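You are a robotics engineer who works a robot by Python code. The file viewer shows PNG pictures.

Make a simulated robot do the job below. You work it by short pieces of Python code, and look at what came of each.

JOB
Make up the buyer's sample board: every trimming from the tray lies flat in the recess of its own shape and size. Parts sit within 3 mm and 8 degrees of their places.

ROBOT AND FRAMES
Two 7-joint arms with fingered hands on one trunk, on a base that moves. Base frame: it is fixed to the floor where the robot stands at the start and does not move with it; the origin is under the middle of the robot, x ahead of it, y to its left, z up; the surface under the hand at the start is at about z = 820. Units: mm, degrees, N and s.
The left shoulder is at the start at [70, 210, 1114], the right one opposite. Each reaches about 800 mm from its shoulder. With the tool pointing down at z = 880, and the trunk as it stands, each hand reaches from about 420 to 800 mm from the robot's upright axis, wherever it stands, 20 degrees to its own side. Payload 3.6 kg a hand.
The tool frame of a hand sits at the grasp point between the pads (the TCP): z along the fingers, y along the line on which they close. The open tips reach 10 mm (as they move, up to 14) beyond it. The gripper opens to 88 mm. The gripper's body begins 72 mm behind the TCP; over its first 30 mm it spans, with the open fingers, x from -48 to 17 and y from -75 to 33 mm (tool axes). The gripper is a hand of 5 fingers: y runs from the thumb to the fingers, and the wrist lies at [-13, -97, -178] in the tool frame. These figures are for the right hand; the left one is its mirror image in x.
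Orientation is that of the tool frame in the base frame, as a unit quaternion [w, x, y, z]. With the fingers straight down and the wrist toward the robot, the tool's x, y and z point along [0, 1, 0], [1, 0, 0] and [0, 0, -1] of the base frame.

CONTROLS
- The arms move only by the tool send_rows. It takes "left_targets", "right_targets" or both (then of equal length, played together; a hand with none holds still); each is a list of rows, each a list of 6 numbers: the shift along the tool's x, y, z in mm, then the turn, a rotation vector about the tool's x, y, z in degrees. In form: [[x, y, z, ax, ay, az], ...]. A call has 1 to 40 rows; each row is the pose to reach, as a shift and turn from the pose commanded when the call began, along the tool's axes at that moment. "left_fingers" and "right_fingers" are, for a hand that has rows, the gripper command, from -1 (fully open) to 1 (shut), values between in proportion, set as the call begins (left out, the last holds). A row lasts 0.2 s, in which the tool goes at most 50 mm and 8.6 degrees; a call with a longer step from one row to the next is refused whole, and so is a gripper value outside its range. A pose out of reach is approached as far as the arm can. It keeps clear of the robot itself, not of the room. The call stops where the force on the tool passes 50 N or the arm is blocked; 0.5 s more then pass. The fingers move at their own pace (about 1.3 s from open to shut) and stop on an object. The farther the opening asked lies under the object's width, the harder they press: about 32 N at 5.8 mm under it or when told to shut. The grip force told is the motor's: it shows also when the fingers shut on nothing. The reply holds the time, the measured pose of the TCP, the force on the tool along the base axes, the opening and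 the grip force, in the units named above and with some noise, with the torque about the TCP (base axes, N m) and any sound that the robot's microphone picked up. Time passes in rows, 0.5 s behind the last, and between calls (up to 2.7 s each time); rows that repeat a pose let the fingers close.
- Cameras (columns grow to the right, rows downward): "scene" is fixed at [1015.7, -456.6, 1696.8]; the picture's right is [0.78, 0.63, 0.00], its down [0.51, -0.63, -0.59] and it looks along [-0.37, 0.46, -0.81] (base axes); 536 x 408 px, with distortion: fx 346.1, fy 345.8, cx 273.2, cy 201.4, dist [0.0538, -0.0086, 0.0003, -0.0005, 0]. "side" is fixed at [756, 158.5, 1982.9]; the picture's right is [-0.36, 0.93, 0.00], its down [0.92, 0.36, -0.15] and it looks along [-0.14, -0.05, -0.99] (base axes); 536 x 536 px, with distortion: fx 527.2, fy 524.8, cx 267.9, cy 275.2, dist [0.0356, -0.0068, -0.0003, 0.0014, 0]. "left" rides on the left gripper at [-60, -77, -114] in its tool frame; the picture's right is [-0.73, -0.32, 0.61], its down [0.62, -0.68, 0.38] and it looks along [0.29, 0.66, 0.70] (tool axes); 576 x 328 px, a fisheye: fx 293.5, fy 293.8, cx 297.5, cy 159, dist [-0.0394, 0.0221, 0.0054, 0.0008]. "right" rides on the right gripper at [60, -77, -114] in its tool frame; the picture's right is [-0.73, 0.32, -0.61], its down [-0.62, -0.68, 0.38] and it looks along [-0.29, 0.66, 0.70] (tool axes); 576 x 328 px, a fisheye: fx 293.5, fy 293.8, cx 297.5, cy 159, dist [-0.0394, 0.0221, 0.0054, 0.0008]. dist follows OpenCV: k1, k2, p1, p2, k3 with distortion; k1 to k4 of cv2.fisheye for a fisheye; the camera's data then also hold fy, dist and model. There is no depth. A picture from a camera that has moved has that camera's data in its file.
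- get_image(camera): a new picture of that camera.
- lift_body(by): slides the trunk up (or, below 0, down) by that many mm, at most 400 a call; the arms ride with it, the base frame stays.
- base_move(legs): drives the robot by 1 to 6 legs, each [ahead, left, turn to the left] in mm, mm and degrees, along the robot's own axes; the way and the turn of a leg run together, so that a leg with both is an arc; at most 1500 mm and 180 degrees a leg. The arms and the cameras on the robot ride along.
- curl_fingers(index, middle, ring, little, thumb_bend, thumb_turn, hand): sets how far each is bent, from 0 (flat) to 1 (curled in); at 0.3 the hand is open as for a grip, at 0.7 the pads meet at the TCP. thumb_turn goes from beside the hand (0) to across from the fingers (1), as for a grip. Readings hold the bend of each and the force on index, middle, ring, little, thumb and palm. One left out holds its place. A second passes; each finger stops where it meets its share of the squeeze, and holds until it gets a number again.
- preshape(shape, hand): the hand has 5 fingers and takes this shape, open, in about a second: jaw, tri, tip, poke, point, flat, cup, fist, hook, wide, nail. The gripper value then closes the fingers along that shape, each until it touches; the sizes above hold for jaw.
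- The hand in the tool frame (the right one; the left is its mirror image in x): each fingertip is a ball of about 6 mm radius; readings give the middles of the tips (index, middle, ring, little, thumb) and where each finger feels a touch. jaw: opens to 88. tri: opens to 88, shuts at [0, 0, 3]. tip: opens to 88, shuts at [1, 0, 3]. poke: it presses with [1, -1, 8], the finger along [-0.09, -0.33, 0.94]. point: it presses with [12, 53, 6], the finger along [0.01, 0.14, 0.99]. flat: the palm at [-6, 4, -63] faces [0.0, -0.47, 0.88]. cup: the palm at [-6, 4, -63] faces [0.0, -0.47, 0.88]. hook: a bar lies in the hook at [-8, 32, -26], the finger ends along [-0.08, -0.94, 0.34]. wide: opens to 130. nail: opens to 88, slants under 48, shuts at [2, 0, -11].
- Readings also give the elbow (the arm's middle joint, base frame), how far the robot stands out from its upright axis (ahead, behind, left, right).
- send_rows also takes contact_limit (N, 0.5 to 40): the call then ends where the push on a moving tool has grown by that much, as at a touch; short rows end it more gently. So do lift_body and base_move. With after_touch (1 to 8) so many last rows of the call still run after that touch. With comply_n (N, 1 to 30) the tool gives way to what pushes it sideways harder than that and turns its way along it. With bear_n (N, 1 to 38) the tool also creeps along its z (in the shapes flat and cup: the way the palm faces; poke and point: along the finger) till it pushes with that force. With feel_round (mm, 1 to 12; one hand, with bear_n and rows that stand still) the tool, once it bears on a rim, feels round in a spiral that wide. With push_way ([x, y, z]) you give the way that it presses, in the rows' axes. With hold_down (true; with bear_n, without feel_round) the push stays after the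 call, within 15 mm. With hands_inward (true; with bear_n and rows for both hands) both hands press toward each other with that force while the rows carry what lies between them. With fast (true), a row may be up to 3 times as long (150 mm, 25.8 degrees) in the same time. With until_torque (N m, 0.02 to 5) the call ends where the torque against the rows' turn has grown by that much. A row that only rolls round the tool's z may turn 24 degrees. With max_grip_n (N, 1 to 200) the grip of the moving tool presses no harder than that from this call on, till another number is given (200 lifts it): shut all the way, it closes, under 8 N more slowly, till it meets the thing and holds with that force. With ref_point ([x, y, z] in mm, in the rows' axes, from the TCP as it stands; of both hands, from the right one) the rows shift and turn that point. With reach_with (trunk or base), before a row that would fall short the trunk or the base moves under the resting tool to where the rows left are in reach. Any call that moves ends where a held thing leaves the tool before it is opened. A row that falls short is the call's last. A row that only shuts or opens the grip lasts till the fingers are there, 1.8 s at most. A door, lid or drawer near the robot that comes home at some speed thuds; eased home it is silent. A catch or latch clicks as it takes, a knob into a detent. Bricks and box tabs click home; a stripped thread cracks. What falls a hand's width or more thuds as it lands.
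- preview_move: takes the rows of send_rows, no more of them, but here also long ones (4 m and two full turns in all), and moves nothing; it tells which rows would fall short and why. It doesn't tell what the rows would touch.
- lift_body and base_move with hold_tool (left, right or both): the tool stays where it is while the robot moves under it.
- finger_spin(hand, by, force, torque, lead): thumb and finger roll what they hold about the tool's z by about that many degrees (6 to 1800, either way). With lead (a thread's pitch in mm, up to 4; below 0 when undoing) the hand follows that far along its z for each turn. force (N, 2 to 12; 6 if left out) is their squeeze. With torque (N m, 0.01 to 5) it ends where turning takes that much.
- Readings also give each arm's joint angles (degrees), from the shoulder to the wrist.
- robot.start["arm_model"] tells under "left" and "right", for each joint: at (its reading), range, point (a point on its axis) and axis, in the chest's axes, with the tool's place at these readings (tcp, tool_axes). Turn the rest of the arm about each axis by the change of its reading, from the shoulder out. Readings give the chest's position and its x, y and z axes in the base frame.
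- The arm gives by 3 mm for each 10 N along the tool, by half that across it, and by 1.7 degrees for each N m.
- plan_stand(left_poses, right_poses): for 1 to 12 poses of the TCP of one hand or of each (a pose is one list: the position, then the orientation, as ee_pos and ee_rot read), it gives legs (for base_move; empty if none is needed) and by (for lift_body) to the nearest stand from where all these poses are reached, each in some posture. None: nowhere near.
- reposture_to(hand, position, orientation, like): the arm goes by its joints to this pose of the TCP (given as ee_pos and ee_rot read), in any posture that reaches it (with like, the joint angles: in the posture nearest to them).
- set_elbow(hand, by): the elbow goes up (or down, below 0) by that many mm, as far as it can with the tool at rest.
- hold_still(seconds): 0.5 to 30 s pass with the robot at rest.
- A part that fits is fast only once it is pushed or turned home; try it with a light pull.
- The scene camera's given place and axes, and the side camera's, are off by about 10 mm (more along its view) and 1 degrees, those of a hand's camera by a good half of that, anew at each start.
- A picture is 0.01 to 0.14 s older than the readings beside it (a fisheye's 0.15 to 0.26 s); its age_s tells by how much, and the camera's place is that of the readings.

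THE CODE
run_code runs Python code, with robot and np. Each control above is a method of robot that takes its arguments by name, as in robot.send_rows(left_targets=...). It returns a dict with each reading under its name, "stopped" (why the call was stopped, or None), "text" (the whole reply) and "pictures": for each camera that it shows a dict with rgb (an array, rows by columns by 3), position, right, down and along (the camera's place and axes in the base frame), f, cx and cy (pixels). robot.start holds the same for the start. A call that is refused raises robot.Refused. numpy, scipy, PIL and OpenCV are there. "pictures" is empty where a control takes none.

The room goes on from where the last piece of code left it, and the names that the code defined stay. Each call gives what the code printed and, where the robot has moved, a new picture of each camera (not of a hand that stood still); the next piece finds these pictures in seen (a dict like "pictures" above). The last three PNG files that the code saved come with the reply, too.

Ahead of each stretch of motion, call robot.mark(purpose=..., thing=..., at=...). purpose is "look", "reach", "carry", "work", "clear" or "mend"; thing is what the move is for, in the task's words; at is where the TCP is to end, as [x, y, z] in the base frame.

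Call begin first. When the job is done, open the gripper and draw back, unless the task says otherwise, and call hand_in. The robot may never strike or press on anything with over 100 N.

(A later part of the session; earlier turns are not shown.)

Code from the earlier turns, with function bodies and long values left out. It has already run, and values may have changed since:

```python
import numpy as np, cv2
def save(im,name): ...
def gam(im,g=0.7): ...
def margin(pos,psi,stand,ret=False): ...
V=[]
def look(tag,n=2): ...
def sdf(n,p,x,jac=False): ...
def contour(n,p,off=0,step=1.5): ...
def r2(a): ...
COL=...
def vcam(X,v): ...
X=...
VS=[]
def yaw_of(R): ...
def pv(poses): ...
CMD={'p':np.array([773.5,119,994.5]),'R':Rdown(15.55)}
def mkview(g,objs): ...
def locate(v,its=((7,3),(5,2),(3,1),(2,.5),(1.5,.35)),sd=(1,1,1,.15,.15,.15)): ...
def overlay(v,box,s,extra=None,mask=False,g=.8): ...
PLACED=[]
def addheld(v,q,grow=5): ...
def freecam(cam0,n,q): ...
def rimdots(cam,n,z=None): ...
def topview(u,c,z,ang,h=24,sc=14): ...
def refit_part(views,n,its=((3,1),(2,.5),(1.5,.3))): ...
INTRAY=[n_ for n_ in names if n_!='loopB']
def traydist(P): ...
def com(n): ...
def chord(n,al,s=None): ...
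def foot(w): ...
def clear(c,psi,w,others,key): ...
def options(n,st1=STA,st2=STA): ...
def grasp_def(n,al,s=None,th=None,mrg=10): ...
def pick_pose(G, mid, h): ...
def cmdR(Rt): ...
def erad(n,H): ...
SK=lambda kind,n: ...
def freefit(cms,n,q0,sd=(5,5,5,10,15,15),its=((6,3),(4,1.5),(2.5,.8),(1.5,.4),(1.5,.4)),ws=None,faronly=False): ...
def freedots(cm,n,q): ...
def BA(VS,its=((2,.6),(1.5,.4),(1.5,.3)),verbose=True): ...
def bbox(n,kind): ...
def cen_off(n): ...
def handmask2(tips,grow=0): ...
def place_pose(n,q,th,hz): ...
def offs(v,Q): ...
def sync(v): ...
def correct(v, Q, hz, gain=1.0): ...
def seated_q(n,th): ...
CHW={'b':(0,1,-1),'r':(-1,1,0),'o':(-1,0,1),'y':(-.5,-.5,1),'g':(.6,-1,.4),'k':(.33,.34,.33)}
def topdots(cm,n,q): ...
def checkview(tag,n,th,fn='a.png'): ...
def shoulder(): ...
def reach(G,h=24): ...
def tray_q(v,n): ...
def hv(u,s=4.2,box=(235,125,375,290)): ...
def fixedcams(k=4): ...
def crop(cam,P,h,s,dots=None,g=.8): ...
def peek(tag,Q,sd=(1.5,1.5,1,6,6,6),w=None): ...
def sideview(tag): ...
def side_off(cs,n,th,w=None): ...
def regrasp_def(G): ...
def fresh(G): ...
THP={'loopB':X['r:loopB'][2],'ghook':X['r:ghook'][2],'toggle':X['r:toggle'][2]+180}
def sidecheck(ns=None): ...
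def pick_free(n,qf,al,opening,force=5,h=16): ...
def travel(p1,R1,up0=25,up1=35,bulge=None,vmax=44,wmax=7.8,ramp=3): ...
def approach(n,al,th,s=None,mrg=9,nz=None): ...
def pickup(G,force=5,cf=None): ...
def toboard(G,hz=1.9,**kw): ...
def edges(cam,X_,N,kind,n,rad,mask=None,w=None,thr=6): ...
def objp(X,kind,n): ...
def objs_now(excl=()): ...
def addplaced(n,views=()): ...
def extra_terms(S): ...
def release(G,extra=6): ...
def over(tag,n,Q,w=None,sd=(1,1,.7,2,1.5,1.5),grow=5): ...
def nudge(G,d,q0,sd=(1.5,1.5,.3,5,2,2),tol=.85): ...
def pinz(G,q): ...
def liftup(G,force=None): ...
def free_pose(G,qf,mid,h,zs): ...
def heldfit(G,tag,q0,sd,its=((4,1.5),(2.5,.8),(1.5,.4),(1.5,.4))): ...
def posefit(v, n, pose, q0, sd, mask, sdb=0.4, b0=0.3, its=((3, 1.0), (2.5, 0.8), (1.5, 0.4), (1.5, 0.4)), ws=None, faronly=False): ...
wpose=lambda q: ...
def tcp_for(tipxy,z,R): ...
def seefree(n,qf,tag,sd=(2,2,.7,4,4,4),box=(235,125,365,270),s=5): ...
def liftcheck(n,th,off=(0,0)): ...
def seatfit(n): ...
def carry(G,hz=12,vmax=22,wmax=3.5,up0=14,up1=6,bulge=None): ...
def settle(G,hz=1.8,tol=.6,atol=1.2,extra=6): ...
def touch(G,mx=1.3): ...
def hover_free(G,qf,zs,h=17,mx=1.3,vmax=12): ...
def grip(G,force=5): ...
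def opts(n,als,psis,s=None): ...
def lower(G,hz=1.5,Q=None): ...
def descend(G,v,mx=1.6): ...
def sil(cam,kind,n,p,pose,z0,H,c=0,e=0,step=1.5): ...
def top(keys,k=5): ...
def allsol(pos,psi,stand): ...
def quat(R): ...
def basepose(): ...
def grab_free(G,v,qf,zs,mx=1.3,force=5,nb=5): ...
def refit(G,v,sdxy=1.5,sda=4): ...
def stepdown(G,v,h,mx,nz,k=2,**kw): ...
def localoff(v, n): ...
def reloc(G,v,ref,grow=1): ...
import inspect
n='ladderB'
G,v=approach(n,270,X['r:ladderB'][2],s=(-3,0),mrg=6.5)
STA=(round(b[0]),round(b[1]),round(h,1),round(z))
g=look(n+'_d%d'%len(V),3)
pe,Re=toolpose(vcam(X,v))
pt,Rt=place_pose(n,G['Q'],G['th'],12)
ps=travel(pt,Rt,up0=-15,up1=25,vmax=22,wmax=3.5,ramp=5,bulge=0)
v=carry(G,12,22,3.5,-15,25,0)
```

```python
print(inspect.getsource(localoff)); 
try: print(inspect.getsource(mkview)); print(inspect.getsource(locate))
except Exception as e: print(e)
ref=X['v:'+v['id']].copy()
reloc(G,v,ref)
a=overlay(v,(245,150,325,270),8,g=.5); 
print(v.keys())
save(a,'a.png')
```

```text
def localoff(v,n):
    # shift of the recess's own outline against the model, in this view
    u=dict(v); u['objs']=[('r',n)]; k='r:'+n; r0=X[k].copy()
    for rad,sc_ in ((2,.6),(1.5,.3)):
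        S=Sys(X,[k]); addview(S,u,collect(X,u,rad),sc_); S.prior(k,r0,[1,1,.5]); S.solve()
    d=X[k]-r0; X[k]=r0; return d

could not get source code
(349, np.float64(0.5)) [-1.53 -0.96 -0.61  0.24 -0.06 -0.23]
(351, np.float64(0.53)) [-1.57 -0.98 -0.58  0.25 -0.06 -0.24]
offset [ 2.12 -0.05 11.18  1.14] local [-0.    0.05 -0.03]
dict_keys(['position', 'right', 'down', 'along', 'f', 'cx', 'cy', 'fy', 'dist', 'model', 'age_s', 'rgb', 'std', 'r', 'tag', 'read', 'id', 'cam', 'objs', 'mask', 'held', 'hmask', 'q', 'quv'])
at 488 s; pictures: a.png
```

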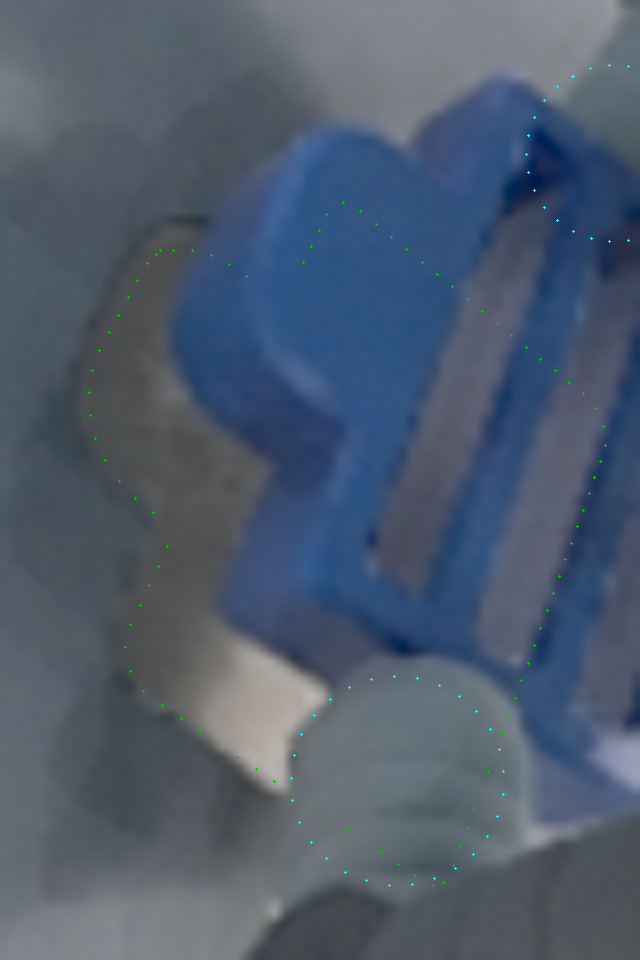

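```python
im=np.asarray(v['rgb'],float); ch=np.log((im[...,0]+4)/(im[...,2]+4))
import cv2
c=ch[150:270,245:325]; c=np.clip((c+.45)/.8,0,1)*255
c=cv2.resize(c.astype(np.uint8),None,fx=8,fy=8,interpolation=cv2.INTER_CUBIC)
save(np.hstack([np.dstack([c]*3),a]),'a.png')
```

```text
at 488 s; pictures: a.png
```

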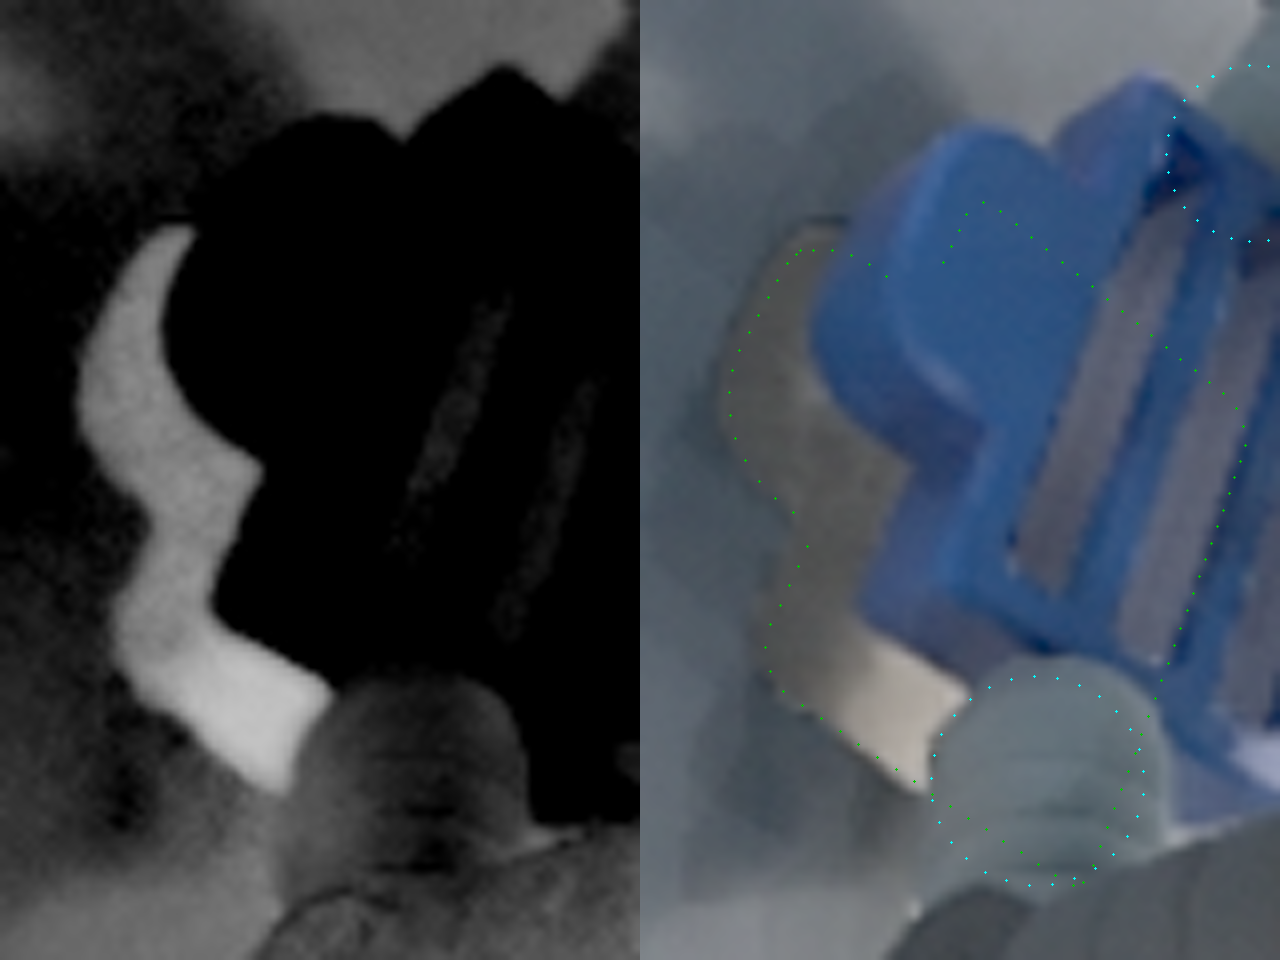

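```python
from scipy import ndimage as ndi
def chromaoff(v,n,show=None,rad=3.5):
    cam=vcam(X,v); im=np.asarray(v['rgb'],float); ch=np.log((im[...,0]+4)/(im[...,2]+4)); r0=X['r:'+n].copy(); r=r0.copy(); mask=v['mask']
    for it,rd in enumerate((rad,2.5,1.5,1.5)):
        P,N,fr,dz,ins=sil(cam,'r',n,X['s:'+n],r,X['zb'][0],X['D'][0],0,0,step=.7)
        uv=cam.proj(P); T3=np.c_[-N[:,1],N[:,0],np.zeros(len(N))]; N3=np.c_[N,np.zeros(len(N))]
        t=cam.proj(P+.1*T3)-uv; t/=np.linalg.norm(t,axis=1)[:,None]; nv=(cam.proj(P+.1*N3)-uv)/.1
        m=np.c_[t[:,1],-t[:,0]]; s=(m*nv).sum(1); m*=np.sign(s)[:,None]; s=np.abs(s)
        st=np.arange(-rd-1.5,rd+1.51,.25); U=uv[:,None]+m[:,None]*st[None,:,None]
        pr=ndi.map_coordinates(ch,[U[...,1],U[...,0]],order=1); g=-ndi.gaussian_filter1d(pr,2,axis=1,order=1,mode='nearest')*4
        j=g[:,4:-4].argmax(1)+4; ii=np.arange(len(uv)); 
        ok=(g[ii,j]>.08)&(j>4)&(j<len(st)-5)&~mask[uv[:,1].round().astype(int),uv[:,0].round().astype(int)]&(pr[ii,np.maximum(j-6,0)]>-.1)&(pr[ii,np.minimum(j+6,len(st)-1)]>-.7)
        o=st[j]; d=P[:,:2]-r[:2]
        J=np.c_[N*s[:,None],s*(N[:,1]*d[:,0]-N[:,0]*d[:,1])*np.pi/180,np.ones(len(s))][ok]; y=o[ok]
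        sd=np.array([3,3,.5,.25]); x=np.zeros(4)
        for k in range(4):
            W=1/.5**2/(1+((y-J@x)/.5)**2)/3; A=(J*W[:,None]).T@J+np.diag(1/sd**2); x=np.linalg.solve(A,(J*W[:,None]).T@y-np.r_[r-r0,0]/sd**2)
        r=r+x[:3]; res=y-J@x
    print('recess seen shifted by',(r-r0).round(2),'bias %.2f'%x[3],'n',ok.sum(),'res %.2f'%res.std(),'sd',np.sqrt(np.diag(np.linalg.inv(A))).round(2))
    if show:
        X['r:'+n]=r; a=overlay(v,show,8,g=.5); X['r:'+n]=r0
        for u_ in (uv+m*o[:,None])[ok]: cv2.circle(a,(int((u_[0]-show[0]+.5)*8),int((u_[1]-show[1]+.5)*8)),1,(255,0,0),-1)
        save(a,'a.png')
    return r-r0
d=chromaoff(v,n,(245,150,325,270)); print('offset',offs(v,v['q']))
```

```text
recess seen shifted by [ 1.01  0.43 -0.17] bias 0.03 n 36 res 0.56 sd [0.2  0.2  0.44 0.24]
offset [ 2.12 -0.05 11.18  1.14]
at 488 s; pictures: a.png
```

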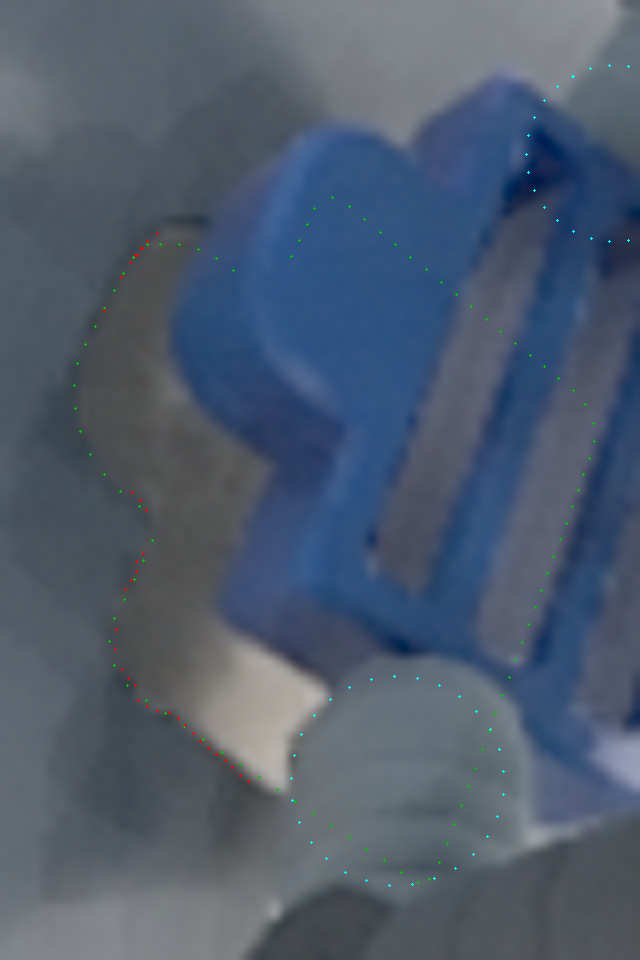

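```python
R_LB0=X['r:'+n].copy(); X['r:'+n]=R_LB0+[0.9,0.33,-0.1]
print(offs(v,v['q']))
v=lower(G,2.0)
v['mask']=v['hmask']; addheld(v,v['q'],1)
d=chromaoff(v,n,(245,150,345,270),rad=2.5); o=offs(v,v['q']); print('offset',o,'against the seen edge',o[:2]-d[:2], X['v:'+v['id']]-X['he'])
save(hv(v,5),'b.png')
```

```text
[ 1.22 -0.38 11.18  1.24]
t 489.1 stop None pos [715.6, 534.8, 834.8] yaw -85.5 F [-0.2, -0.2, -1.1] w 36.7 g 5.2 ff [4.4, 0.1, 0.0, 0.1, 4.4, 0.0] tips [0.9, 24.0, -10.0] [0.0, -25.2, -10.8] q [  65.   78. -120.   62.   72.  -56.  129.]
    left_mean force : [-0.17, 0.43, 0.28]
    right_mean force : [0.31, 0.02, 0.0]
    right_touch : [[1.2, 20.1, -9.8], None, None, None, [0.1, -20.8, -11.4]]
    right joints allow a turn about the tool's z of : [30.0, -70.0]
loc (355, np.float64(0.48)) inhand [-0.25  2.79 10.64 90.88 -2.6   0.51] (48, np.float64(0.27)) offset (x,y,height,turn) [-0.89 -0.46  2.4  -0.17]
  refit (array([-0.23,  2.72, 10.63, 90.96, -2.28,  0.38]), np.float64(0.01), 48, np.float64(0.29)) offset [-0.96 -0.49  2.39 -0.09]
recess seen shifted by [-0.49  0.17 -0.02] bias 0.01 n 11 res 0.49 sd [0.34 0.25 0.5  0.25]
offset [-0.96 -0.49  2.39 -0.09] against the seen edge [-0.46 -0.66] [ 0.23 -1.95  0.81  0.07  0.07  0.1 ]
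at 489 s; pictures: scene, right, side, a.png, b.png
```

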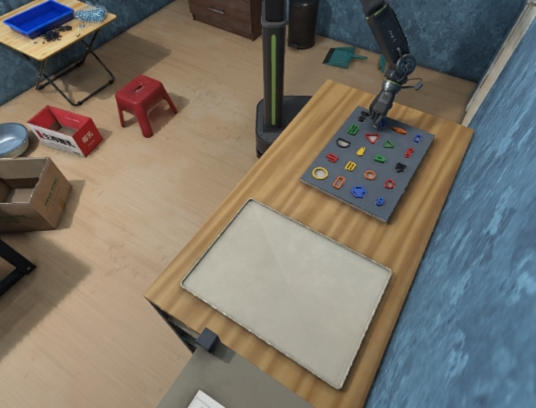

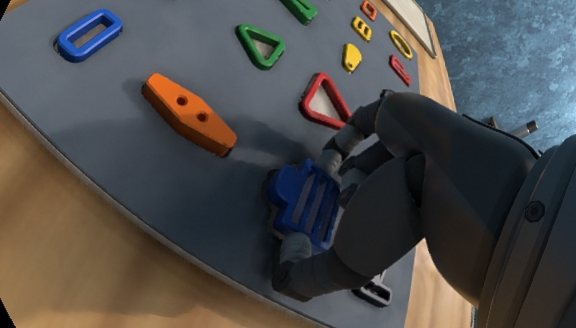

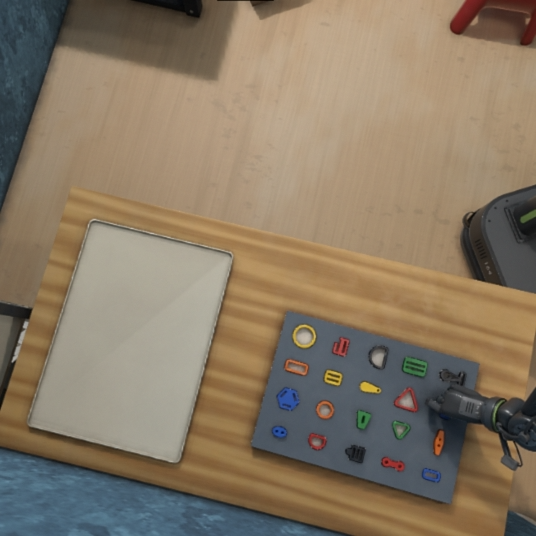

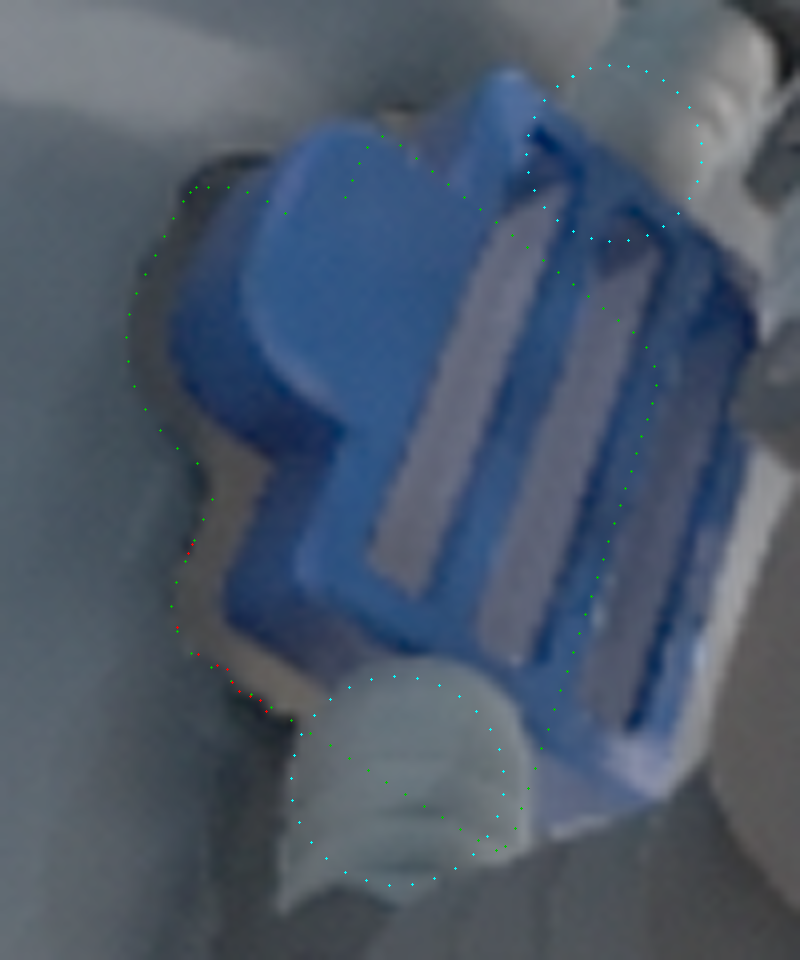

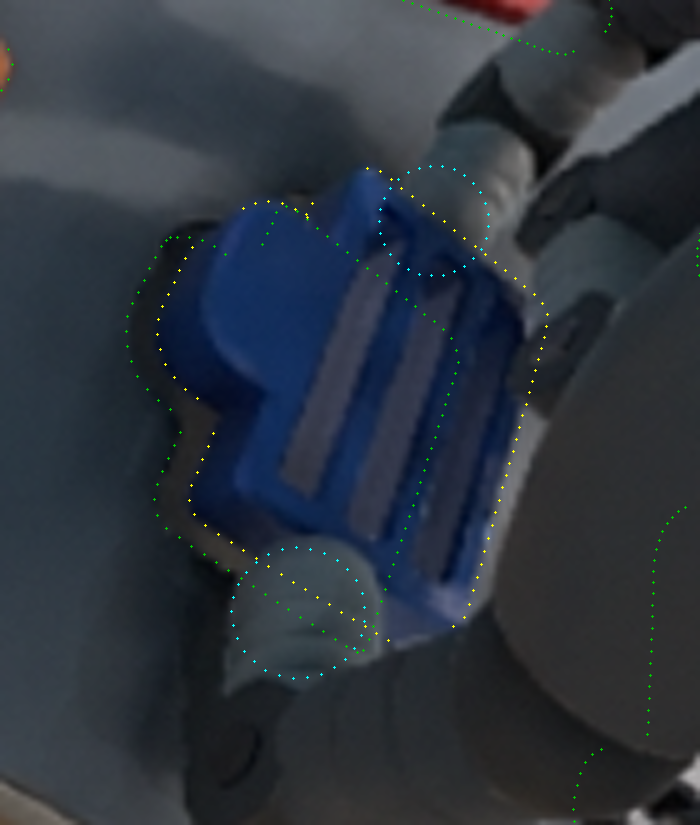

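```python
X['r:'+n]=X['r:'+n]+[-0.4,0.15,0]
G['vp']=v
v=lower(G,1.5)
v['mask']=v['hmask']; addheld(v,v['q'],1)
d=chromaoff(v,n,(245,150,345,270),rad=2.5); o=offs(v,v['q']); print('offset',o,'against the seen edge',o[:2]-d[:2], X['v:'+v['id']]-X['he'])
```

```text
t 489.8 stop None pos [714.2, 535.0, 834.3] yaw -85.4 F [-0.5, 0.2, 1.0] w 36.7 g 5.3 ff [5.6, 0.0, 0.1, 0.1, 4.3, 0.0] tips [0.9, 24.0, -10.0] [0.0, -25.2, -10.8] q [  65.   77. -120.   62.   72.  -56.  129.]
    left_mean force : [0.27, -0.1, -0.24]
    right_mean force : [-0.19, -0.08, 0.82]
    right_touch : [[0.6, 19.7, -9.1], None, None, None, [-0.1, -20.6, -11.4]]
    right joints allow a turn about the tool's z of : [30.0, -70.0]
loc (347, np.float64(0.5)) inhand [-0.24  2.76 10.65 90.93 -2.48  0.34] (48, np.float64(0.23)) offset (x,y,height,turn) [-0.31 -0.19  1.75 -0.16]
  refit (array([-0.23,  2.67, 10.64, 90.87, -2.18,  0.47]), np.float64(0.06), 48, np.float64(0.22)) offset [-0.4  -0.2   1.74 -0.21]
recess seen shifted by [-0.03  0.28 -0.  ] bias 0.00 n 6 res 0.47 sd [2.99 0.38 0.5  0.25]
offset [-0.4  -0.2   1.74 -0.21] against the seen edge [-0.38 -0.48] [ 0.23 -1.98 -0.35  0.04 -0.02  0.09]
at 490 s; pictures: scene, side, a.png
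```

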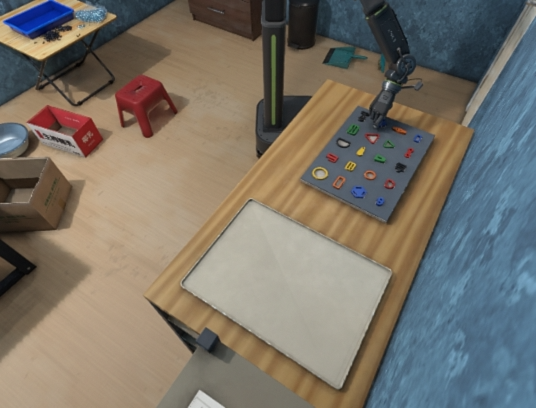

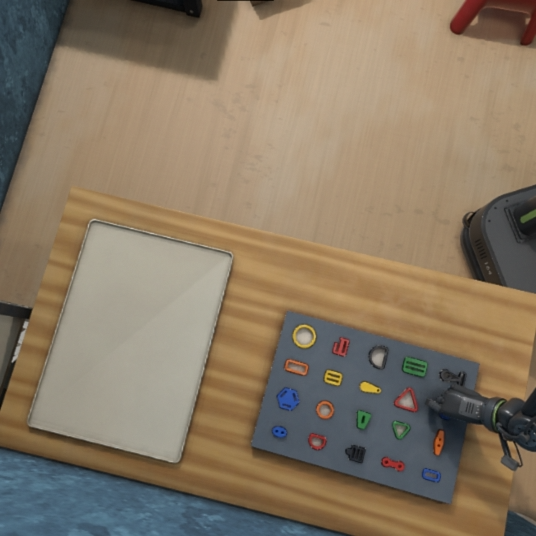

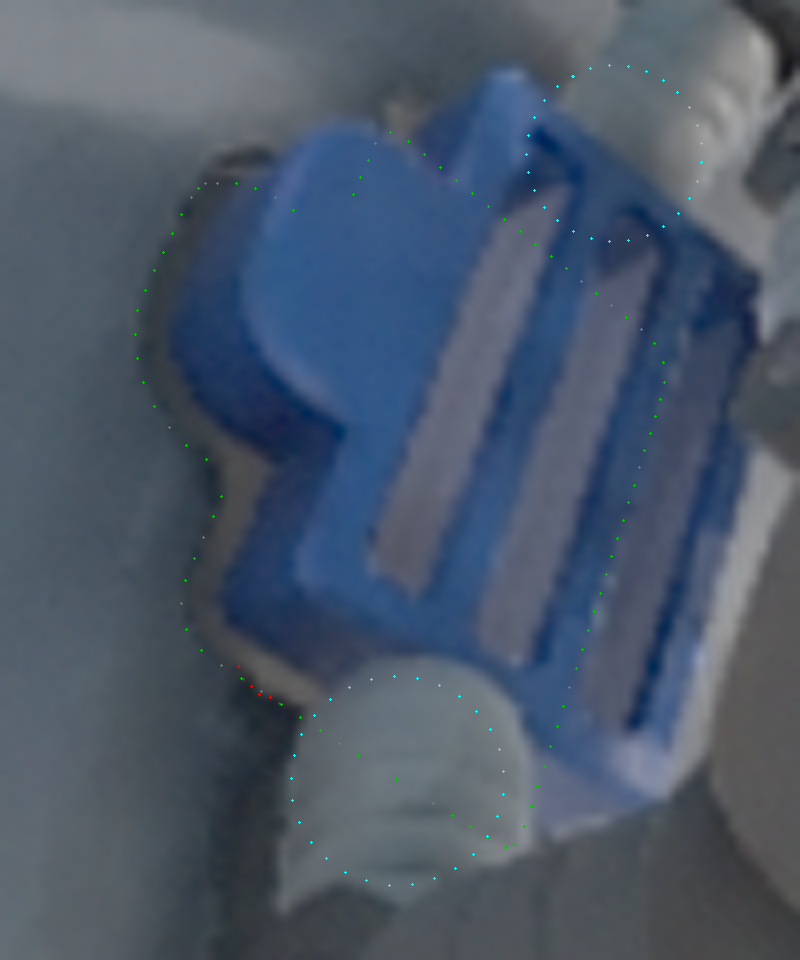

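```python
sync(v); THP[n]=G['th']; v=release(G,5); seatfit(n)
```

```text
t 492.4 stop None pos [715.0, 535.0, 858.1] yaw -85.4 F [-0.4, -0.6, 0.1] w 44.7 g 0.0 ff [0.0, 0.0, 0.0, 0.0, 0.0, 0.0] tips [-0.7, 29.2, -11.1] [0.3, -28.9, -10.3] q [  68.   81. -118.   66.   68.  -60.  128.]
    right joints allow a turn about the tool's z of : [40.0, -140.0]
if seated: offset [-0.18 -0.02] turn -0.5 (62, np.float64(0.37)) loc (382, np.float64(0.51)) (on the rim it would seem shifted by [-1.02 -1.63] )
6-dof off [-0.3  -0.76 -0.29 -1.09  2.5  -0.1 ] (np.float64(0.16), 113, np.float64(0.41)) | top edges only [-0.18  0.   -0.06 -0.14  0.68 -0.54] (np.float64(0.25), 61, np.float64(0.26))
at 492 s; pictures: scene, right, side, a.png
```

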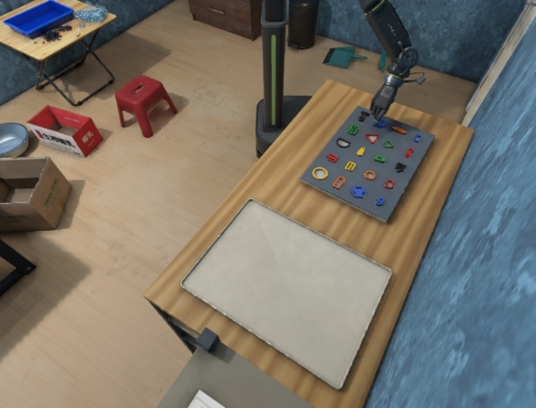

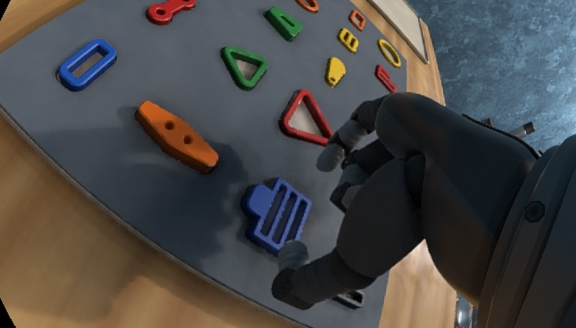

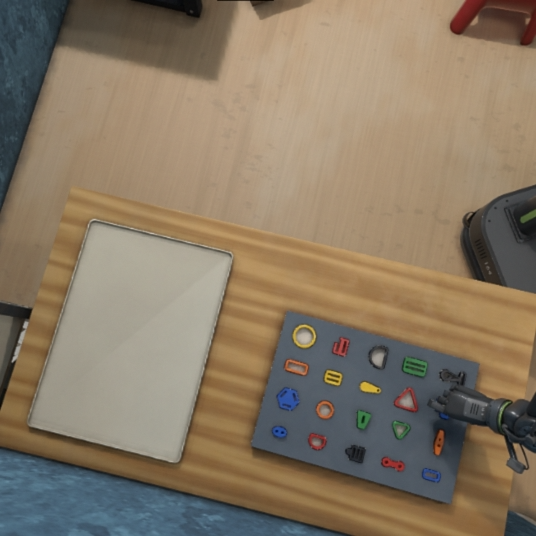

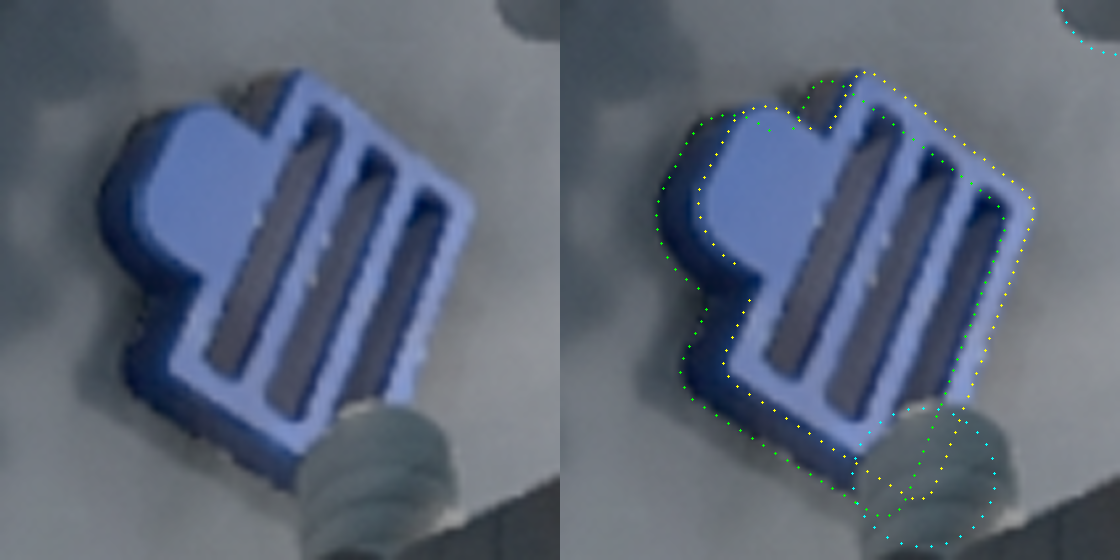

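```python
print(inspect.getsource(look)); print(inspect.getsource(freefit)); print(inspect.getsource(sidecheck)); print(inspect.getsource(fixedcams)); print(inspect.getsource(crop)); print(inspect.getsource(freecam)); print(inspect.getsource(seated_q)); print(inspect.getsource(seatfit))
print(len(VS),[u['tag'] for u in VS]); print(PLACED, INTRAY)
g=look('fin_a',8); im=np.asarray(g['rgb'],float)
c=im[0:175,40:430]; c=255*(np.clip(c,0,255)/255)**.65
save(cv2.resize(c.astype(np.uint8),None,fx=4,fy=4,interpolation=cv2.INTER_CUBIC),'a.png')
```

```text
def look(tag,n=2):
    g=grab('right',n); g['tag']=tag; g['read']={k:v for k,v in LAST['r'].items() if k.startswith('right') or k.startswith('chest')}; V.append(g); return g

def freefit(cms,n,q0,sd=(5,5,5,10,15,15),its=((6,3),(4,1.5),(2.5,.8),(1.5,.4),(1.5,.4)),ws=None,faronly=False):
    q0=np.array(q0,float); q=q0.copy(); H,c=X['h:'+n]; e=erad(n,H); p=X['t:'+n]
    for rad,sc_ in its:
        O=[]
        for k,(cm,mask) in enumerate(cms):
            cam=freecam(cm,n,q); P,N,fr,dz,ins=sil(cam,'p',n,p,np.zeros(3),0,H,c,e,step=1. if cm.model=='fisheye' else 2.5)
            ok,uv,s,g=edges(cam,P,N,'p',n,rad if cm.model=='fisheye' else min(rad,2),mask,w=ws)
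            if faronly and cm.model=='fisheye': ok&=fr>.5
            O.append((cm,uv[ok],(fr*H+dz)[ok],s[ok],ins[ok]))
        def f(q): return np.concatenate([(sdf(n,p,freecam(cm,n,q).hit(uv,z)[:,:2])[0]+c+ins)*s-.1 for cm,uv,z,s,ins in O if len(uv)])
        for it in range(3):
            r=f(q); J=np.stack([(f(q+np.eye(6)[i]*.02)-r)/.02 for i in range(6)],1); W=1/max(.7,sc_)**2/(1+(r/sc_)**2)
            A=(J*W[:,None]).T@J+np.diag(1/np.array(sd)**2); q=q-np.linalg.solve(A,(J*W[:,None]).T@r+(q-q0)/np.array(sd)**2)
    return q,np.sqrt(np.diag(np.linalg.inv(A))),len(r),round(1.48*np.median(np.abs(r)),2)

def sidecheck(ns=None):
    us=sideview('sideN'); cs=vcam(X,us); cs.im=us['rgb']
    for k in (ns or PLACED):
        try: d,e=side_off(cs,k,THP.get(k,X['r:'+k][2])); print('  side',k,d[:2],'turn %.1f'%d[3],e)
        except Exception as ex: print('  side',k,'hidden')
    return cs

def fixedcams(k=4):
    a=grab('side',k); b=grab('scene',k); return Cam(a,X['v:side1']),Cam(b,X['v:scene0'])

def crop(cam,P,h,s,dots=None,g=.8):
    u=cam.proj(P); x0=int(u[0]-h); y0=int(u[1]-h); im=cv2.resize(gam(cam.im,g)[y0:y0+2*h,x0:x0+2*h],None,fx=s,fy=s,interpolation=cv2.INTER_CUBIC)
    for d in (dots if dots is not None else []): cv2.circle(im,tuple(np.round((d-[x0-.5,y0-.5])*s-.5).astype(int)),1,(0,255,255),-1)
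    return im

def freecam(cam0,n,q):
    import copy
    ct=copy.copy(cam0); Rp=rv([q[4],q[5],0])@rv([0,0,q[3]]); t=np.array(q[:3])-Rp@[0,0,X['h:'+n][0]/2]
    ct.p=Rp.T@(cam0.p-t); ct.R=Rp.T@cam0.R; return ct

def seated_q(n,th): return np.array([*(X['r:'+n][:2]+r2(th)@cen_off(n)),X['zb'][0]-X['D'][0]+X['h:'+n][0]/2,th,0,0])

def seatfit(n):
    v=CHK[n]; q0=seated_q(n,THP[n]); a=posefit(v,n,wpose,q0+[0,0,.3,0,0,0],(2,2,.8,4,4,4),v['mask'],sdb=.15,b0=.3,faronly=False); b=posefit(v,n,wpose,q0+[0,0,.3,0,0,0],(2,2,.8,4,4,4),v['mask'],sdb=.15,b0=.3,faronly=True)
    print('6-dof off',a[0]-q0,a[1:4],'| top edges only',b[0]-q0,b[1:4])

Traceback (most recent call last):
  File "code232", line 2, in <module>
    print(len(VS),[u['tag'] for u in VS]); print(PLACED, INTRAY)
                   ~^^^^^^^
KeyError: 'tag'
at 492 s; pictures: none, as the robot has not moved
```

```python
print(len(VS),[u.get('tag',u['id']) for u in VS]); print(PLACED, INTRAY); print([u['tag'] for u in V][-90:])
g=look('fin_a',8); im=np.asarray(g['rgb'],float)
c=im[0:175,40:430]; c=255*(np.clip(c,0,255)/255)**.65
save(cv2.resize(c.astype(np.uint8),None,fx=4,fy=4,interpolation=cv2.INTER_CUBIC),'a.png')
```

```text
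91 ['side0', 'scene0', 'left0', 'right0', 'nail_open', 'loopB_h', 'loopB_h3', 'loopB_t2', 'loopB_ph2', 'loopB_p1', 'loopB_drop', 'side1', 'ghook_h2', 'ghook_t2', 'ghook_ph', 'ghook_p1', 'toggle_h30', 'toggle_t31', 'tog_drop', 'tog_ph41', 'toggle_p42', 'toggle_p43', 'sliderS_h45', 'sliderS_t46', 'sliderS_ph54', 'rectO_h58', 'rectO_t59', 'rectO_ph62', 'rectO_r66', 'sliderS_r57', 'toggle_r44', 'dL_h67', 'dL_t68', 'dL_ph71', 'dL_r74', 'ladderK_h75', 'ladderK_t76', 'ladderK_ph79', 'ladderK_r83', 'trap_h84', 'trap_t85', 'trap_ph88', 'trap_r91', 'triS_h92', 'triS_t93', 'triS_ph96', 'triS_r107', 'triL_h108', 'triL_t109', 'triL_r123', 'dS_h124', 'dS_t125', 'dS_ph132', 'dS_r136', 'oval_h137', 'oval_t138', 'oval_ph141', 'oval_r145', 'hex_h146', 'hex_t147', 'hex_ph150', 'hex_r154', 'ringS_h155', 'ringS_t156', 'ringS_ph159', 'ringS_r161', 'ringL_h162', 'ringL_t164', 'ringL_ph167', 'ringL_r169', 'bone_h170', 'bone_t171', 'bone_ph174', 'bone_r177', 'snap_h178', 'snap_t179', 'snap_ph184', 'snap_r187', 'B188', 'pull_h189', 'pull_t191', 'pull_ph199', 'pull_r202', 'sliderL_h203', 'sliderL_t206', 'sliderL_ph209', 'sliderL_r212', 'ladderB_h213', 'ladderB_t214', 'ladderB_ph218', 'ladderB_r221']
['loopB', 'ghook', 'toggle', 'sliderS', 'rectO', 'dL', 'ladderK', 'trap', 'triS', 'triL', 'dS', 'oval', 'hex', 'ringS', 'ringL', 'bone', 'snap', 'pull', 'sliderL', 'ladderB'] []
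['dS_ph132', 'dS_p133', 'dS_p134', 'dS_p135', 'dS_r136', 'oval_h137', 'oval_t138', 'oval_c139', 'oval_l140', 'oval_ph141', 'oval_p142', 'oval_p143', 'oval_p144', 'oval_r145', 'hex_h146', 'hex_t147', 'hex_c148', 'hex_l149', 'hex_ph150', 'hex_p151', 'hex_p152', 'hex_p153', 'hex_r154', 'ringS_h155', 'ringS_t156', 'ringS_c157', 'ringS_l158', 'ringS_ph159', 'ringS_p160', 'ringS_r161', 'ringL_h162', 'ringL_t163', 'ringL_t164', 'ringL_c165', 'ringL_l166', 'ringL_ph167', 'ringL_p168', 'ringL_r169', 'bone_h170', 'bone_t171', 'bone_c172', 'bone_l173', 'bone_ph174', 'bone_p175', 'bone_p176', 'bone_r177', 'snap_h178', 'snap_t179', 'snap_c180', 'snap_l181', 'snap_l2182', 'snap_l3183', 'snap_ph184', 'snap_p185', 'snap_p186', 'snap_r187', 'B188', 'pull_h189', 'pull_t190', 'pull_t191', 'pull_c192', 'pull_l193', 'pull_d194', 'pull_mh195', 'pull_t196', 'pull_c197', 'pull_l198', 'pull_ph199', 'pull_p200', 'pull_p201', 'pull_r202', 'sliderL_h203', 'sliderL_s204', 'sliderL_t205', 'sliderL_t206', 'sliderL_c207', 'sliderL_l208', 'sliderL_ph209', 'sliderL_p210', 'sliderL_p211', 'sliderL_r212', 'ladderB_h213', 'ladderB_t214', 'ladderB_c215', 'ladderB_l216', 'ladderB_d217', 'ladderB_ph218', 'ladderB_p219', 'ladderB_p220', 'ladderB_r221']
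at 492 s; pictures: a.png
```

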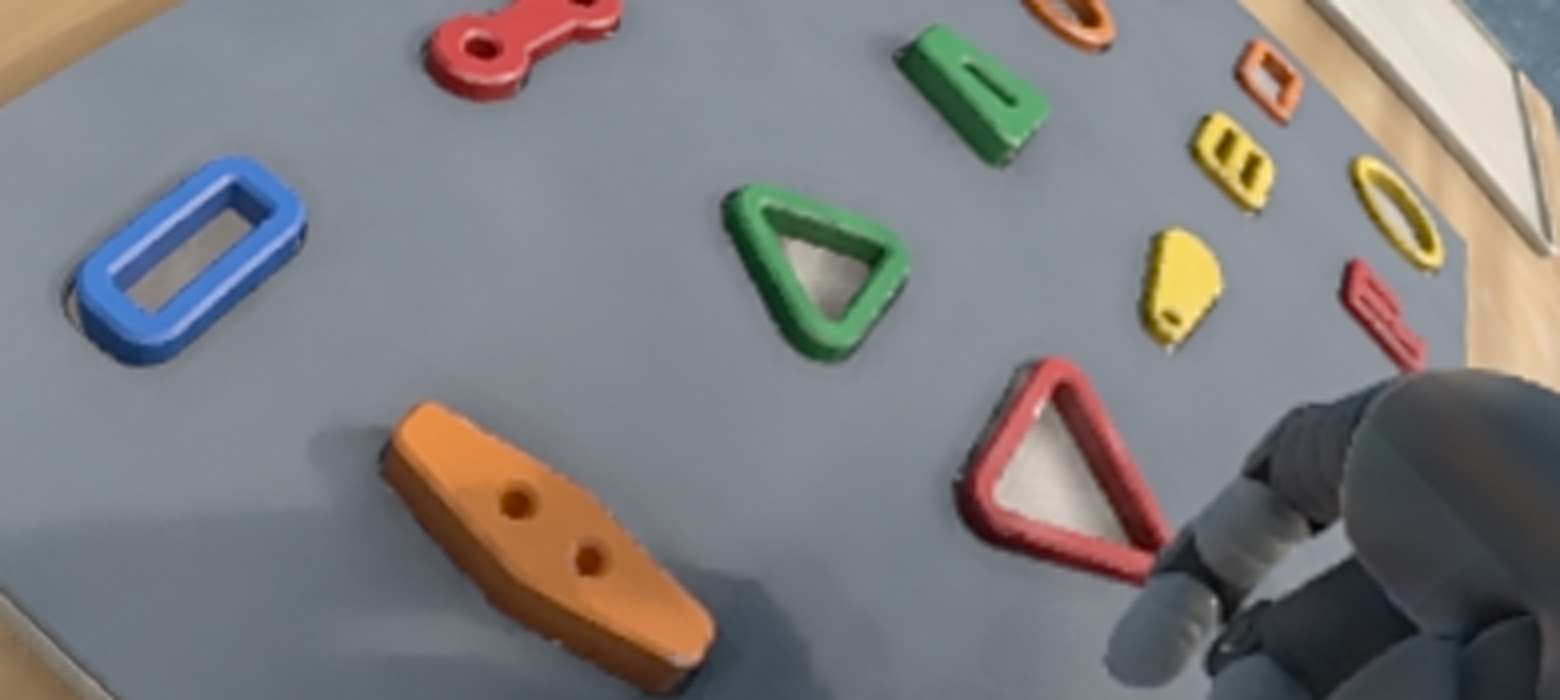

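```python
def vidx(u):
    for i,w in enumerate(V):
        if w['tag']==u.get('tag'): return i
    return -1
since={}
for k in PLACED:
    c=[vidx(u) for u in VS if ('q',k) in u['objs']]; since[k]=min(c)
print(since)
def views_for(k,maxd=330):
    out=[]
    q=seated_q(k,THP.get(k,X['r:'+k][2]))
    for u in VS:
        if 'tag' not in u or vidx(u)<since[k]: continue
        cm=vcam(X,u)
        if cm.model!='fisheye': continue
        d=np.linalg.norm(cm.p-q[:3]); uv=cm.proj(q[None,:3])[0]
        if d>maxd or not(8<uv[0]<568 and 8<uv[1]<320): continue
        if (cm.R.T@(q[:3]-cm.p))[2]<0: continue
        P,N=contour(k,X['s:'+k]); P=P@r2(X['r:'+k][2]).T+X['r:'+k][:2]; U=cm.proj(np.c_[P,np.full(len(P),840.)])
        ins=(U[:,0]>4)&(U[:,0]<571)&(U[:,1]>4)&(U[:,1]<323); vis=ins.copy(); vis[ins]=~u['mask'][U[ins,1].round().astype(int),U[ins,0].round().astype(int)]
        if vis.mean()<.4: continue
        out.append((u,cm,d,vis.mean(),np.degrees(np.arctan2(*(q[:2]-cm.p[:2])[::-1]))))
    return out
X['r:ladderB']=X['r:ladderB']
for k in PLACED:
    vs=views_for(k); q0=seated_q(k,THP.get(k,X['r:'+k][2]))
    if not vs: print(k,'none'); continue
    out=[]
    for fo in (False,True):
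        a=freefit([(cm,u['mask']) for u,cm,*_ in vs],k,q0+[0,0,.4,0,0,0],sd=(2,2,2,4,5,5),its=((2.5,.8),(1.5,.4),(1.5,.4)),ws=CHW[COL[k]],faronly=fo); out.append((a[0]-q0).round(1)); out.append((a[2],float(a[3])))
    print('%-8s'%k,len(vs),'az',sorted(set(int(round(x[4]/20)*20) for x in vs)),*out)
```

```text
{'loopB': 44, 'ghook': 57, 'toggle': 44, 'sliderS': 57, 'rectO': 66, 'dL': 74, 'ladderK': 83, 'trap': 91, 'triS': 107, 'triL': 123, 'dS': 136, 'oval': 145, 'hex': 154, 'ringS': 161, 'ringL': 169, 'bone': 177, 'snap': 187, 'pull': 202, 'sliderL': 212, 'ladderB': 221}
loopB    11 az [-40, 0, 20, 40, 60] [-0.8 -0.9  1.  -0.5 -2.7  9.5] (967, 0.37) [-0.8 -0.9 -0.2  1.6 -0.4 -1.7] (509, 0.16)
ghook    7 az [-180, -20, 40, 60] [ 0.1  0.1  0.3 -0.5 -3.   1.3] (807, 0.43) [ 0.5  0.2 -0.4 -0.6 -0.4  1.6] (537, 0.25)
toggle   12 az [-80, -20, 0, 60] [ 0.4 -0.   0.1  0.6  1.3  0.4] (1175, 0.6) [ 0.3 -0.2  0.1  1.3 -2.1  0.1] (622, 0.42)
sliderS  13 az [-60, -40, 0, 20, 40, 60, 140] [ 0.1  0.3  0.7 -0.1 -0.4 -1. ] (1275, 0.69) [ 0.4  0.4  0.8 -0.2 -1.3  1.2] (725, 0.3)
rectO    3 az [-60, -40] [-1.3  1.1  1.2  2.1  3.5  2.8] (366, 0.34) [-0.3  0.8 -0.6  0.1 -0.8  0.5] (187, 0.34)
dL       6 az [-80, -60, 40, 60] [ 0.1  0.  -0.3 -0.2 -1.4  0.7] (498, 0.35) [ 0.4  0.3 -0.5  0.1 -2.3  0.9] (337, 0.24)
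ladderK  14 az [-60, -40, -20, 0, 40, 60, 80] [-0.9 -0.1  1.5  0.4 -0.1  5.1] (1042, 0.47) [-0.1 -0.2 -0.5 -1.1 -0.3 -1.9] (519, 0.26)
trap     14 az [-80, -40, -20, 40, 60, 80, 100] [-0.2 -0.1  0.2  0.1 -4.8  1.6] (1214, 0.46) [-0.3 -0.3 -0.2 -0.6  0.4 -0.1] (653, 0.13)
triS     10 az [-80, -20, 20, 100] [-0.6 -0.3  1.   0.5 -1.1  4.9] (954, 0.6) [-0.4 -0.5 -0.3  1.9  0.3 -0.3] (609, 0.22)
triL     6 az [-100, -40, 20, 40] [-0.8  0.1  0.5 -0.   1.4  1.9] (701, 0.56) [-0.9  0.1 -0.4 -0.7  0.8 -2.1] (386, 0.27)
dS       8 az [-60, 0, 20, 60] [-0.9 -0.6  0.9  1.   0.3  5.8] (787, 0.41) [-0.6  0.1 -0.5  2.1 -1.6 -1.2] (419, 0.19)
oval     6 az [-20] [-0.8  0.1  1.4  7.5  2.4 10. ] (341, 0.28) [-0.2  0.4 -0.1  2.5 -0.2 -1.4] (177, 0.1)
hex      1 az [-40] [-1.   0.4  0.9  0.5  1.9  2.2] (121, 0.24) [-2.   1.5  1.5 -0.8 -1.6  0.4] (73, 0.18)
ringS    4 az [0, 20] [-0.4  0.3  1.   0.  -2.7  3.8] (420, 0.48) [ 1.3  0.3 -0.7  0.  -0.2  0.6] (221, 0.31)
ringL    2 az [-60, 0] [-0.8  0.6  1.5  0.1 -0.3  0.1] (191, 0.26) [-0.9  0.8  1.5 -0.1 -1.5 -0.4] (110, 0.18)
bone     2 az [-40, 20] [-0.8  0.1  1.3  1.4  0.1 10.5] (159, 0.45) [-0.3  0.3 -0.5 -0.6  0.5 -2.8] (69, 0.15)
snap     4 az [-140, -40, 80] [-0.6  0.4  0.5 -0.2 -2.   0.8] (246, 0.44) [-0.3  0.3 -0.5  1.2  0.8  0.5] (115, 0.23)
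pull     3 az [-100, -20] [-0.2  0.7  1.1  0.5  1.7 -4.4] (295, 0.23) [-0.1  0.6  1.2  0.5  1.9 -4.2] (160, 0.16)
sliderL  1 az [60] [-1.8 -1.6  2.4 -0.8 -3.5 -2.3] (125, 0.24) [-0.8 -0.3  0.8 -0.3 -3.1 -1.3] (62, 0.12)
ladderB  1 az [-120] [-0.3 -0.7 -0.3 -1.1  2.  -0.1] (113, 0.39) [-0.3 -0.4 -0.2 -0.5  1.2  0.1] (62, 0.2)
at 492 s; pictures: none, as the robot has not moved
```

```python
def mvfit(k,vs,sd=(2,2,2,4,5,5),sdb=.5,its=((2.5,.8),(1.5,.4),(1.5,.4)),fix=None,sdv=.25):
    H,c=X['h:'+k]; e=erad(k,H); p=X['t:'+k]; qs=seated_q(k,THP.get(k,X['r:'+k][2])); nv=len(vs)
    q0=np.r_[qs,.3,np.zeros(2*nv)]; sd=np.r_[sd,sdb,np.full(2*nv,sdv)]; q=q0.copy(); q[2]+=.4
    for rad,sc_ in its:
        O=[]
        for u,cm,*_ in vs:
            cam=freecam(cm,k,q[:6]); P,N,fr,dz,ins=sil(cam,'p',k,p,np.zeros(3),0,H,c,e,step=1.)
            ok,uv,s,g=edges(cam,P,N,'p',k,rad,u['mask'],w=CHW[COL[k]]); ok&=fr>.5
            O.append((cm,uv[ok],(fr*H+dz)[ok],s[ok],ins[ok]))
        def f(q): return np.concatenate([(sdf(k,p,freecam(cm,k,q[:6]).hit(uv+q[7+2*i:9+2*i],z)[:,:2])[0]+c+ins)*s-.1-q[6] for i,(cm,uv,z,s,ins) in enumerate(O) if len(uv)])
        for it in range(3):
            r=f(q); J=np.stack([(f(q+np.eye(len(q))[i]*.02)-r)/.02 for i in range(len(q))],1); W=1/max(.6,sc_)**2/(1+(r/sc_)**2)
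            A=(J*W[:,None]).T@J+np.diag(1/sd**2); q=q-np.linalg.solve(A,(J*W[:,None]).T@r+(q-q0)/sd**2)
    return (q[:6]-qs).round(1),round(float(q[6]),2),np.sqrt(np.diag(np.linalg.inv(A)))[[2,4,5]].round(1),len(r),round(float(1.48*np.median(np.abs(r))),2)
for k in PLACED:
    vs=views_for(k,380)
    print('%-8s'%k,'H %.1f'%X['h:'+k][0],len(vs),*mvfit(k,vs))
ims=[]
for k in ('pull','sliderS','ringL'):
    vs=sorted(views_for(k,380),key=lambda a:a[2]); row=[]
    for u,cm,d,*_ in vs[:2]+vs[-1:]+[x for x in vs if x[0]['tag'].startswith('ladderB_r')][:1]:
        q=seated_q(k,THP[k]); h=int(30*293/d)+4; uv=cm.proj(q[None,:3])[0]
        M=np.array([[180/h,0,180-uv[0]*180/h],[0,180/h,180-uv[1]*180/h]]); a=cv2.warpAffine(gam(cm.im,.7),M,(360,360),flags=cv2.INTER_CUBIC)
        cv2.putText(a,u['tag'],(5,15),0,.5,(255,255,255),1); row.append(a)
    while len(row)<4: row.append(np.zeros_like(row[0]))
    ims.append(np.hstack(row[:4]))
save(np.vstack(ims),'a.png')
```

```text
loopB    H 7.4 13 [-0.9 -0.9 -0.2  2.   0.2 -1.8] 0.08 [0.2 0.4 0.8] 611 0.15
ghook    H 7.6 9 [ 0.4  0.1 -1.  -0.7 -0.3  0.1] 0.5 [0.2 0.4 0.4] 609 0.16
toggle   H 12.3 12 [ 0.4  0.  -1.3  1.3  2.6  1.5] 1.2 [0.2 1.  0.3] 539 0.22
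sliderS  H 7.2 15 [ 0.2  0.1 -0.9 -0.1  0.3 -0.9] 1.43 [0.1 0.3 0.4] 735 0.18
rectO    H 9.0 4 [-0.5  0.4 -0.5 -0.2 -0.2 -0.6] -0.02 [0.5 0.9 1.2] 219 0.2
dL       H 7.5 6 [ 0.   0.1 -0.9 -0.5 -1.6  0.1] 0.44 [0.3 0.7 0.5] 337 0.19
ladderK  H 8.1 16 [-0.  -0.3  0.  -1.  -0.1 -1. ] -0.46 [0.1 0.3 0.3] 643 0.16
trap     H 11.4 14 [-0.3 -0.3  0.1 -0.6 -0.1 -0. ] -0.23 [0.1 0.7 0.2] 653 0.11
triS     H 7.8 10 [-0.4 -0.5 -0.4  1.8  0.3 -0.4] 0.05 [0.2 0.5 0.3] 610 0.17
triL     H 7.7 6 [-0.6  0.3 -1.3 -1.2  0.1 -0.8] 0.99 [0.2 0.3 0.5] 384 0.12
dS       H 7.9 10 [-0.8 -0.2 -0.9  2.8 -0.  -1.9] 0.59 [0.2 0.4 0.6] 492 0.15
oval     H 10.8 6 [-0.1  0.4 -0.1  2.5 -0.2 -1.5] -0.07 [0.5 1.1 2.2] 177 0.08
hex      H 7.7 1 [-1.6  1.1  0.3 -0.5 -1.1  0.1] 0.64 [1.2 1.  1.3] 73 0.2
ringS    H 8.2 4 [ 1.3  0.3 -1.2 -0.  -0.2  0.1] 0.45 [0.4 0.6 1. ] 219 0.25
ringL    H 8.0 2 [-0.4  0.6  0.5 -0.  -1.   0.1] 0.78 [0.4 0.7 0.8] 108 0.2
bone     H 7.7 2 [-0.5  0.2 -0.4 -0.9  0.1 -2.7] 0.05 [0.6 1.4 3.1] 68 0.17
snap     H 8.1 4 [-0.4  0.3 -0.8  1.2  0.7  0.4] 0.36 [0.3 0.5 0.6] 116 0.2
pull     H 7.6 3 [ 0.2  0.4 -0.2  0.2  0.6 -2.5] 0.84 [0.4 0.7 1.5] 160 0.11
sliderL  H 8.4 1 [-0.8 -0.3  0.3 -0.2 -3.  -1.4] 0.39 [1.3 2.4 2. ] 62 0.14
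ladderB  H 9.4 1 [-0.5 -0.7 -0.6 -0.5  1.3  0.1] 0.07 [1.3 1.  1.4] 62 0.2
at 492 s; pictures: a.png
```

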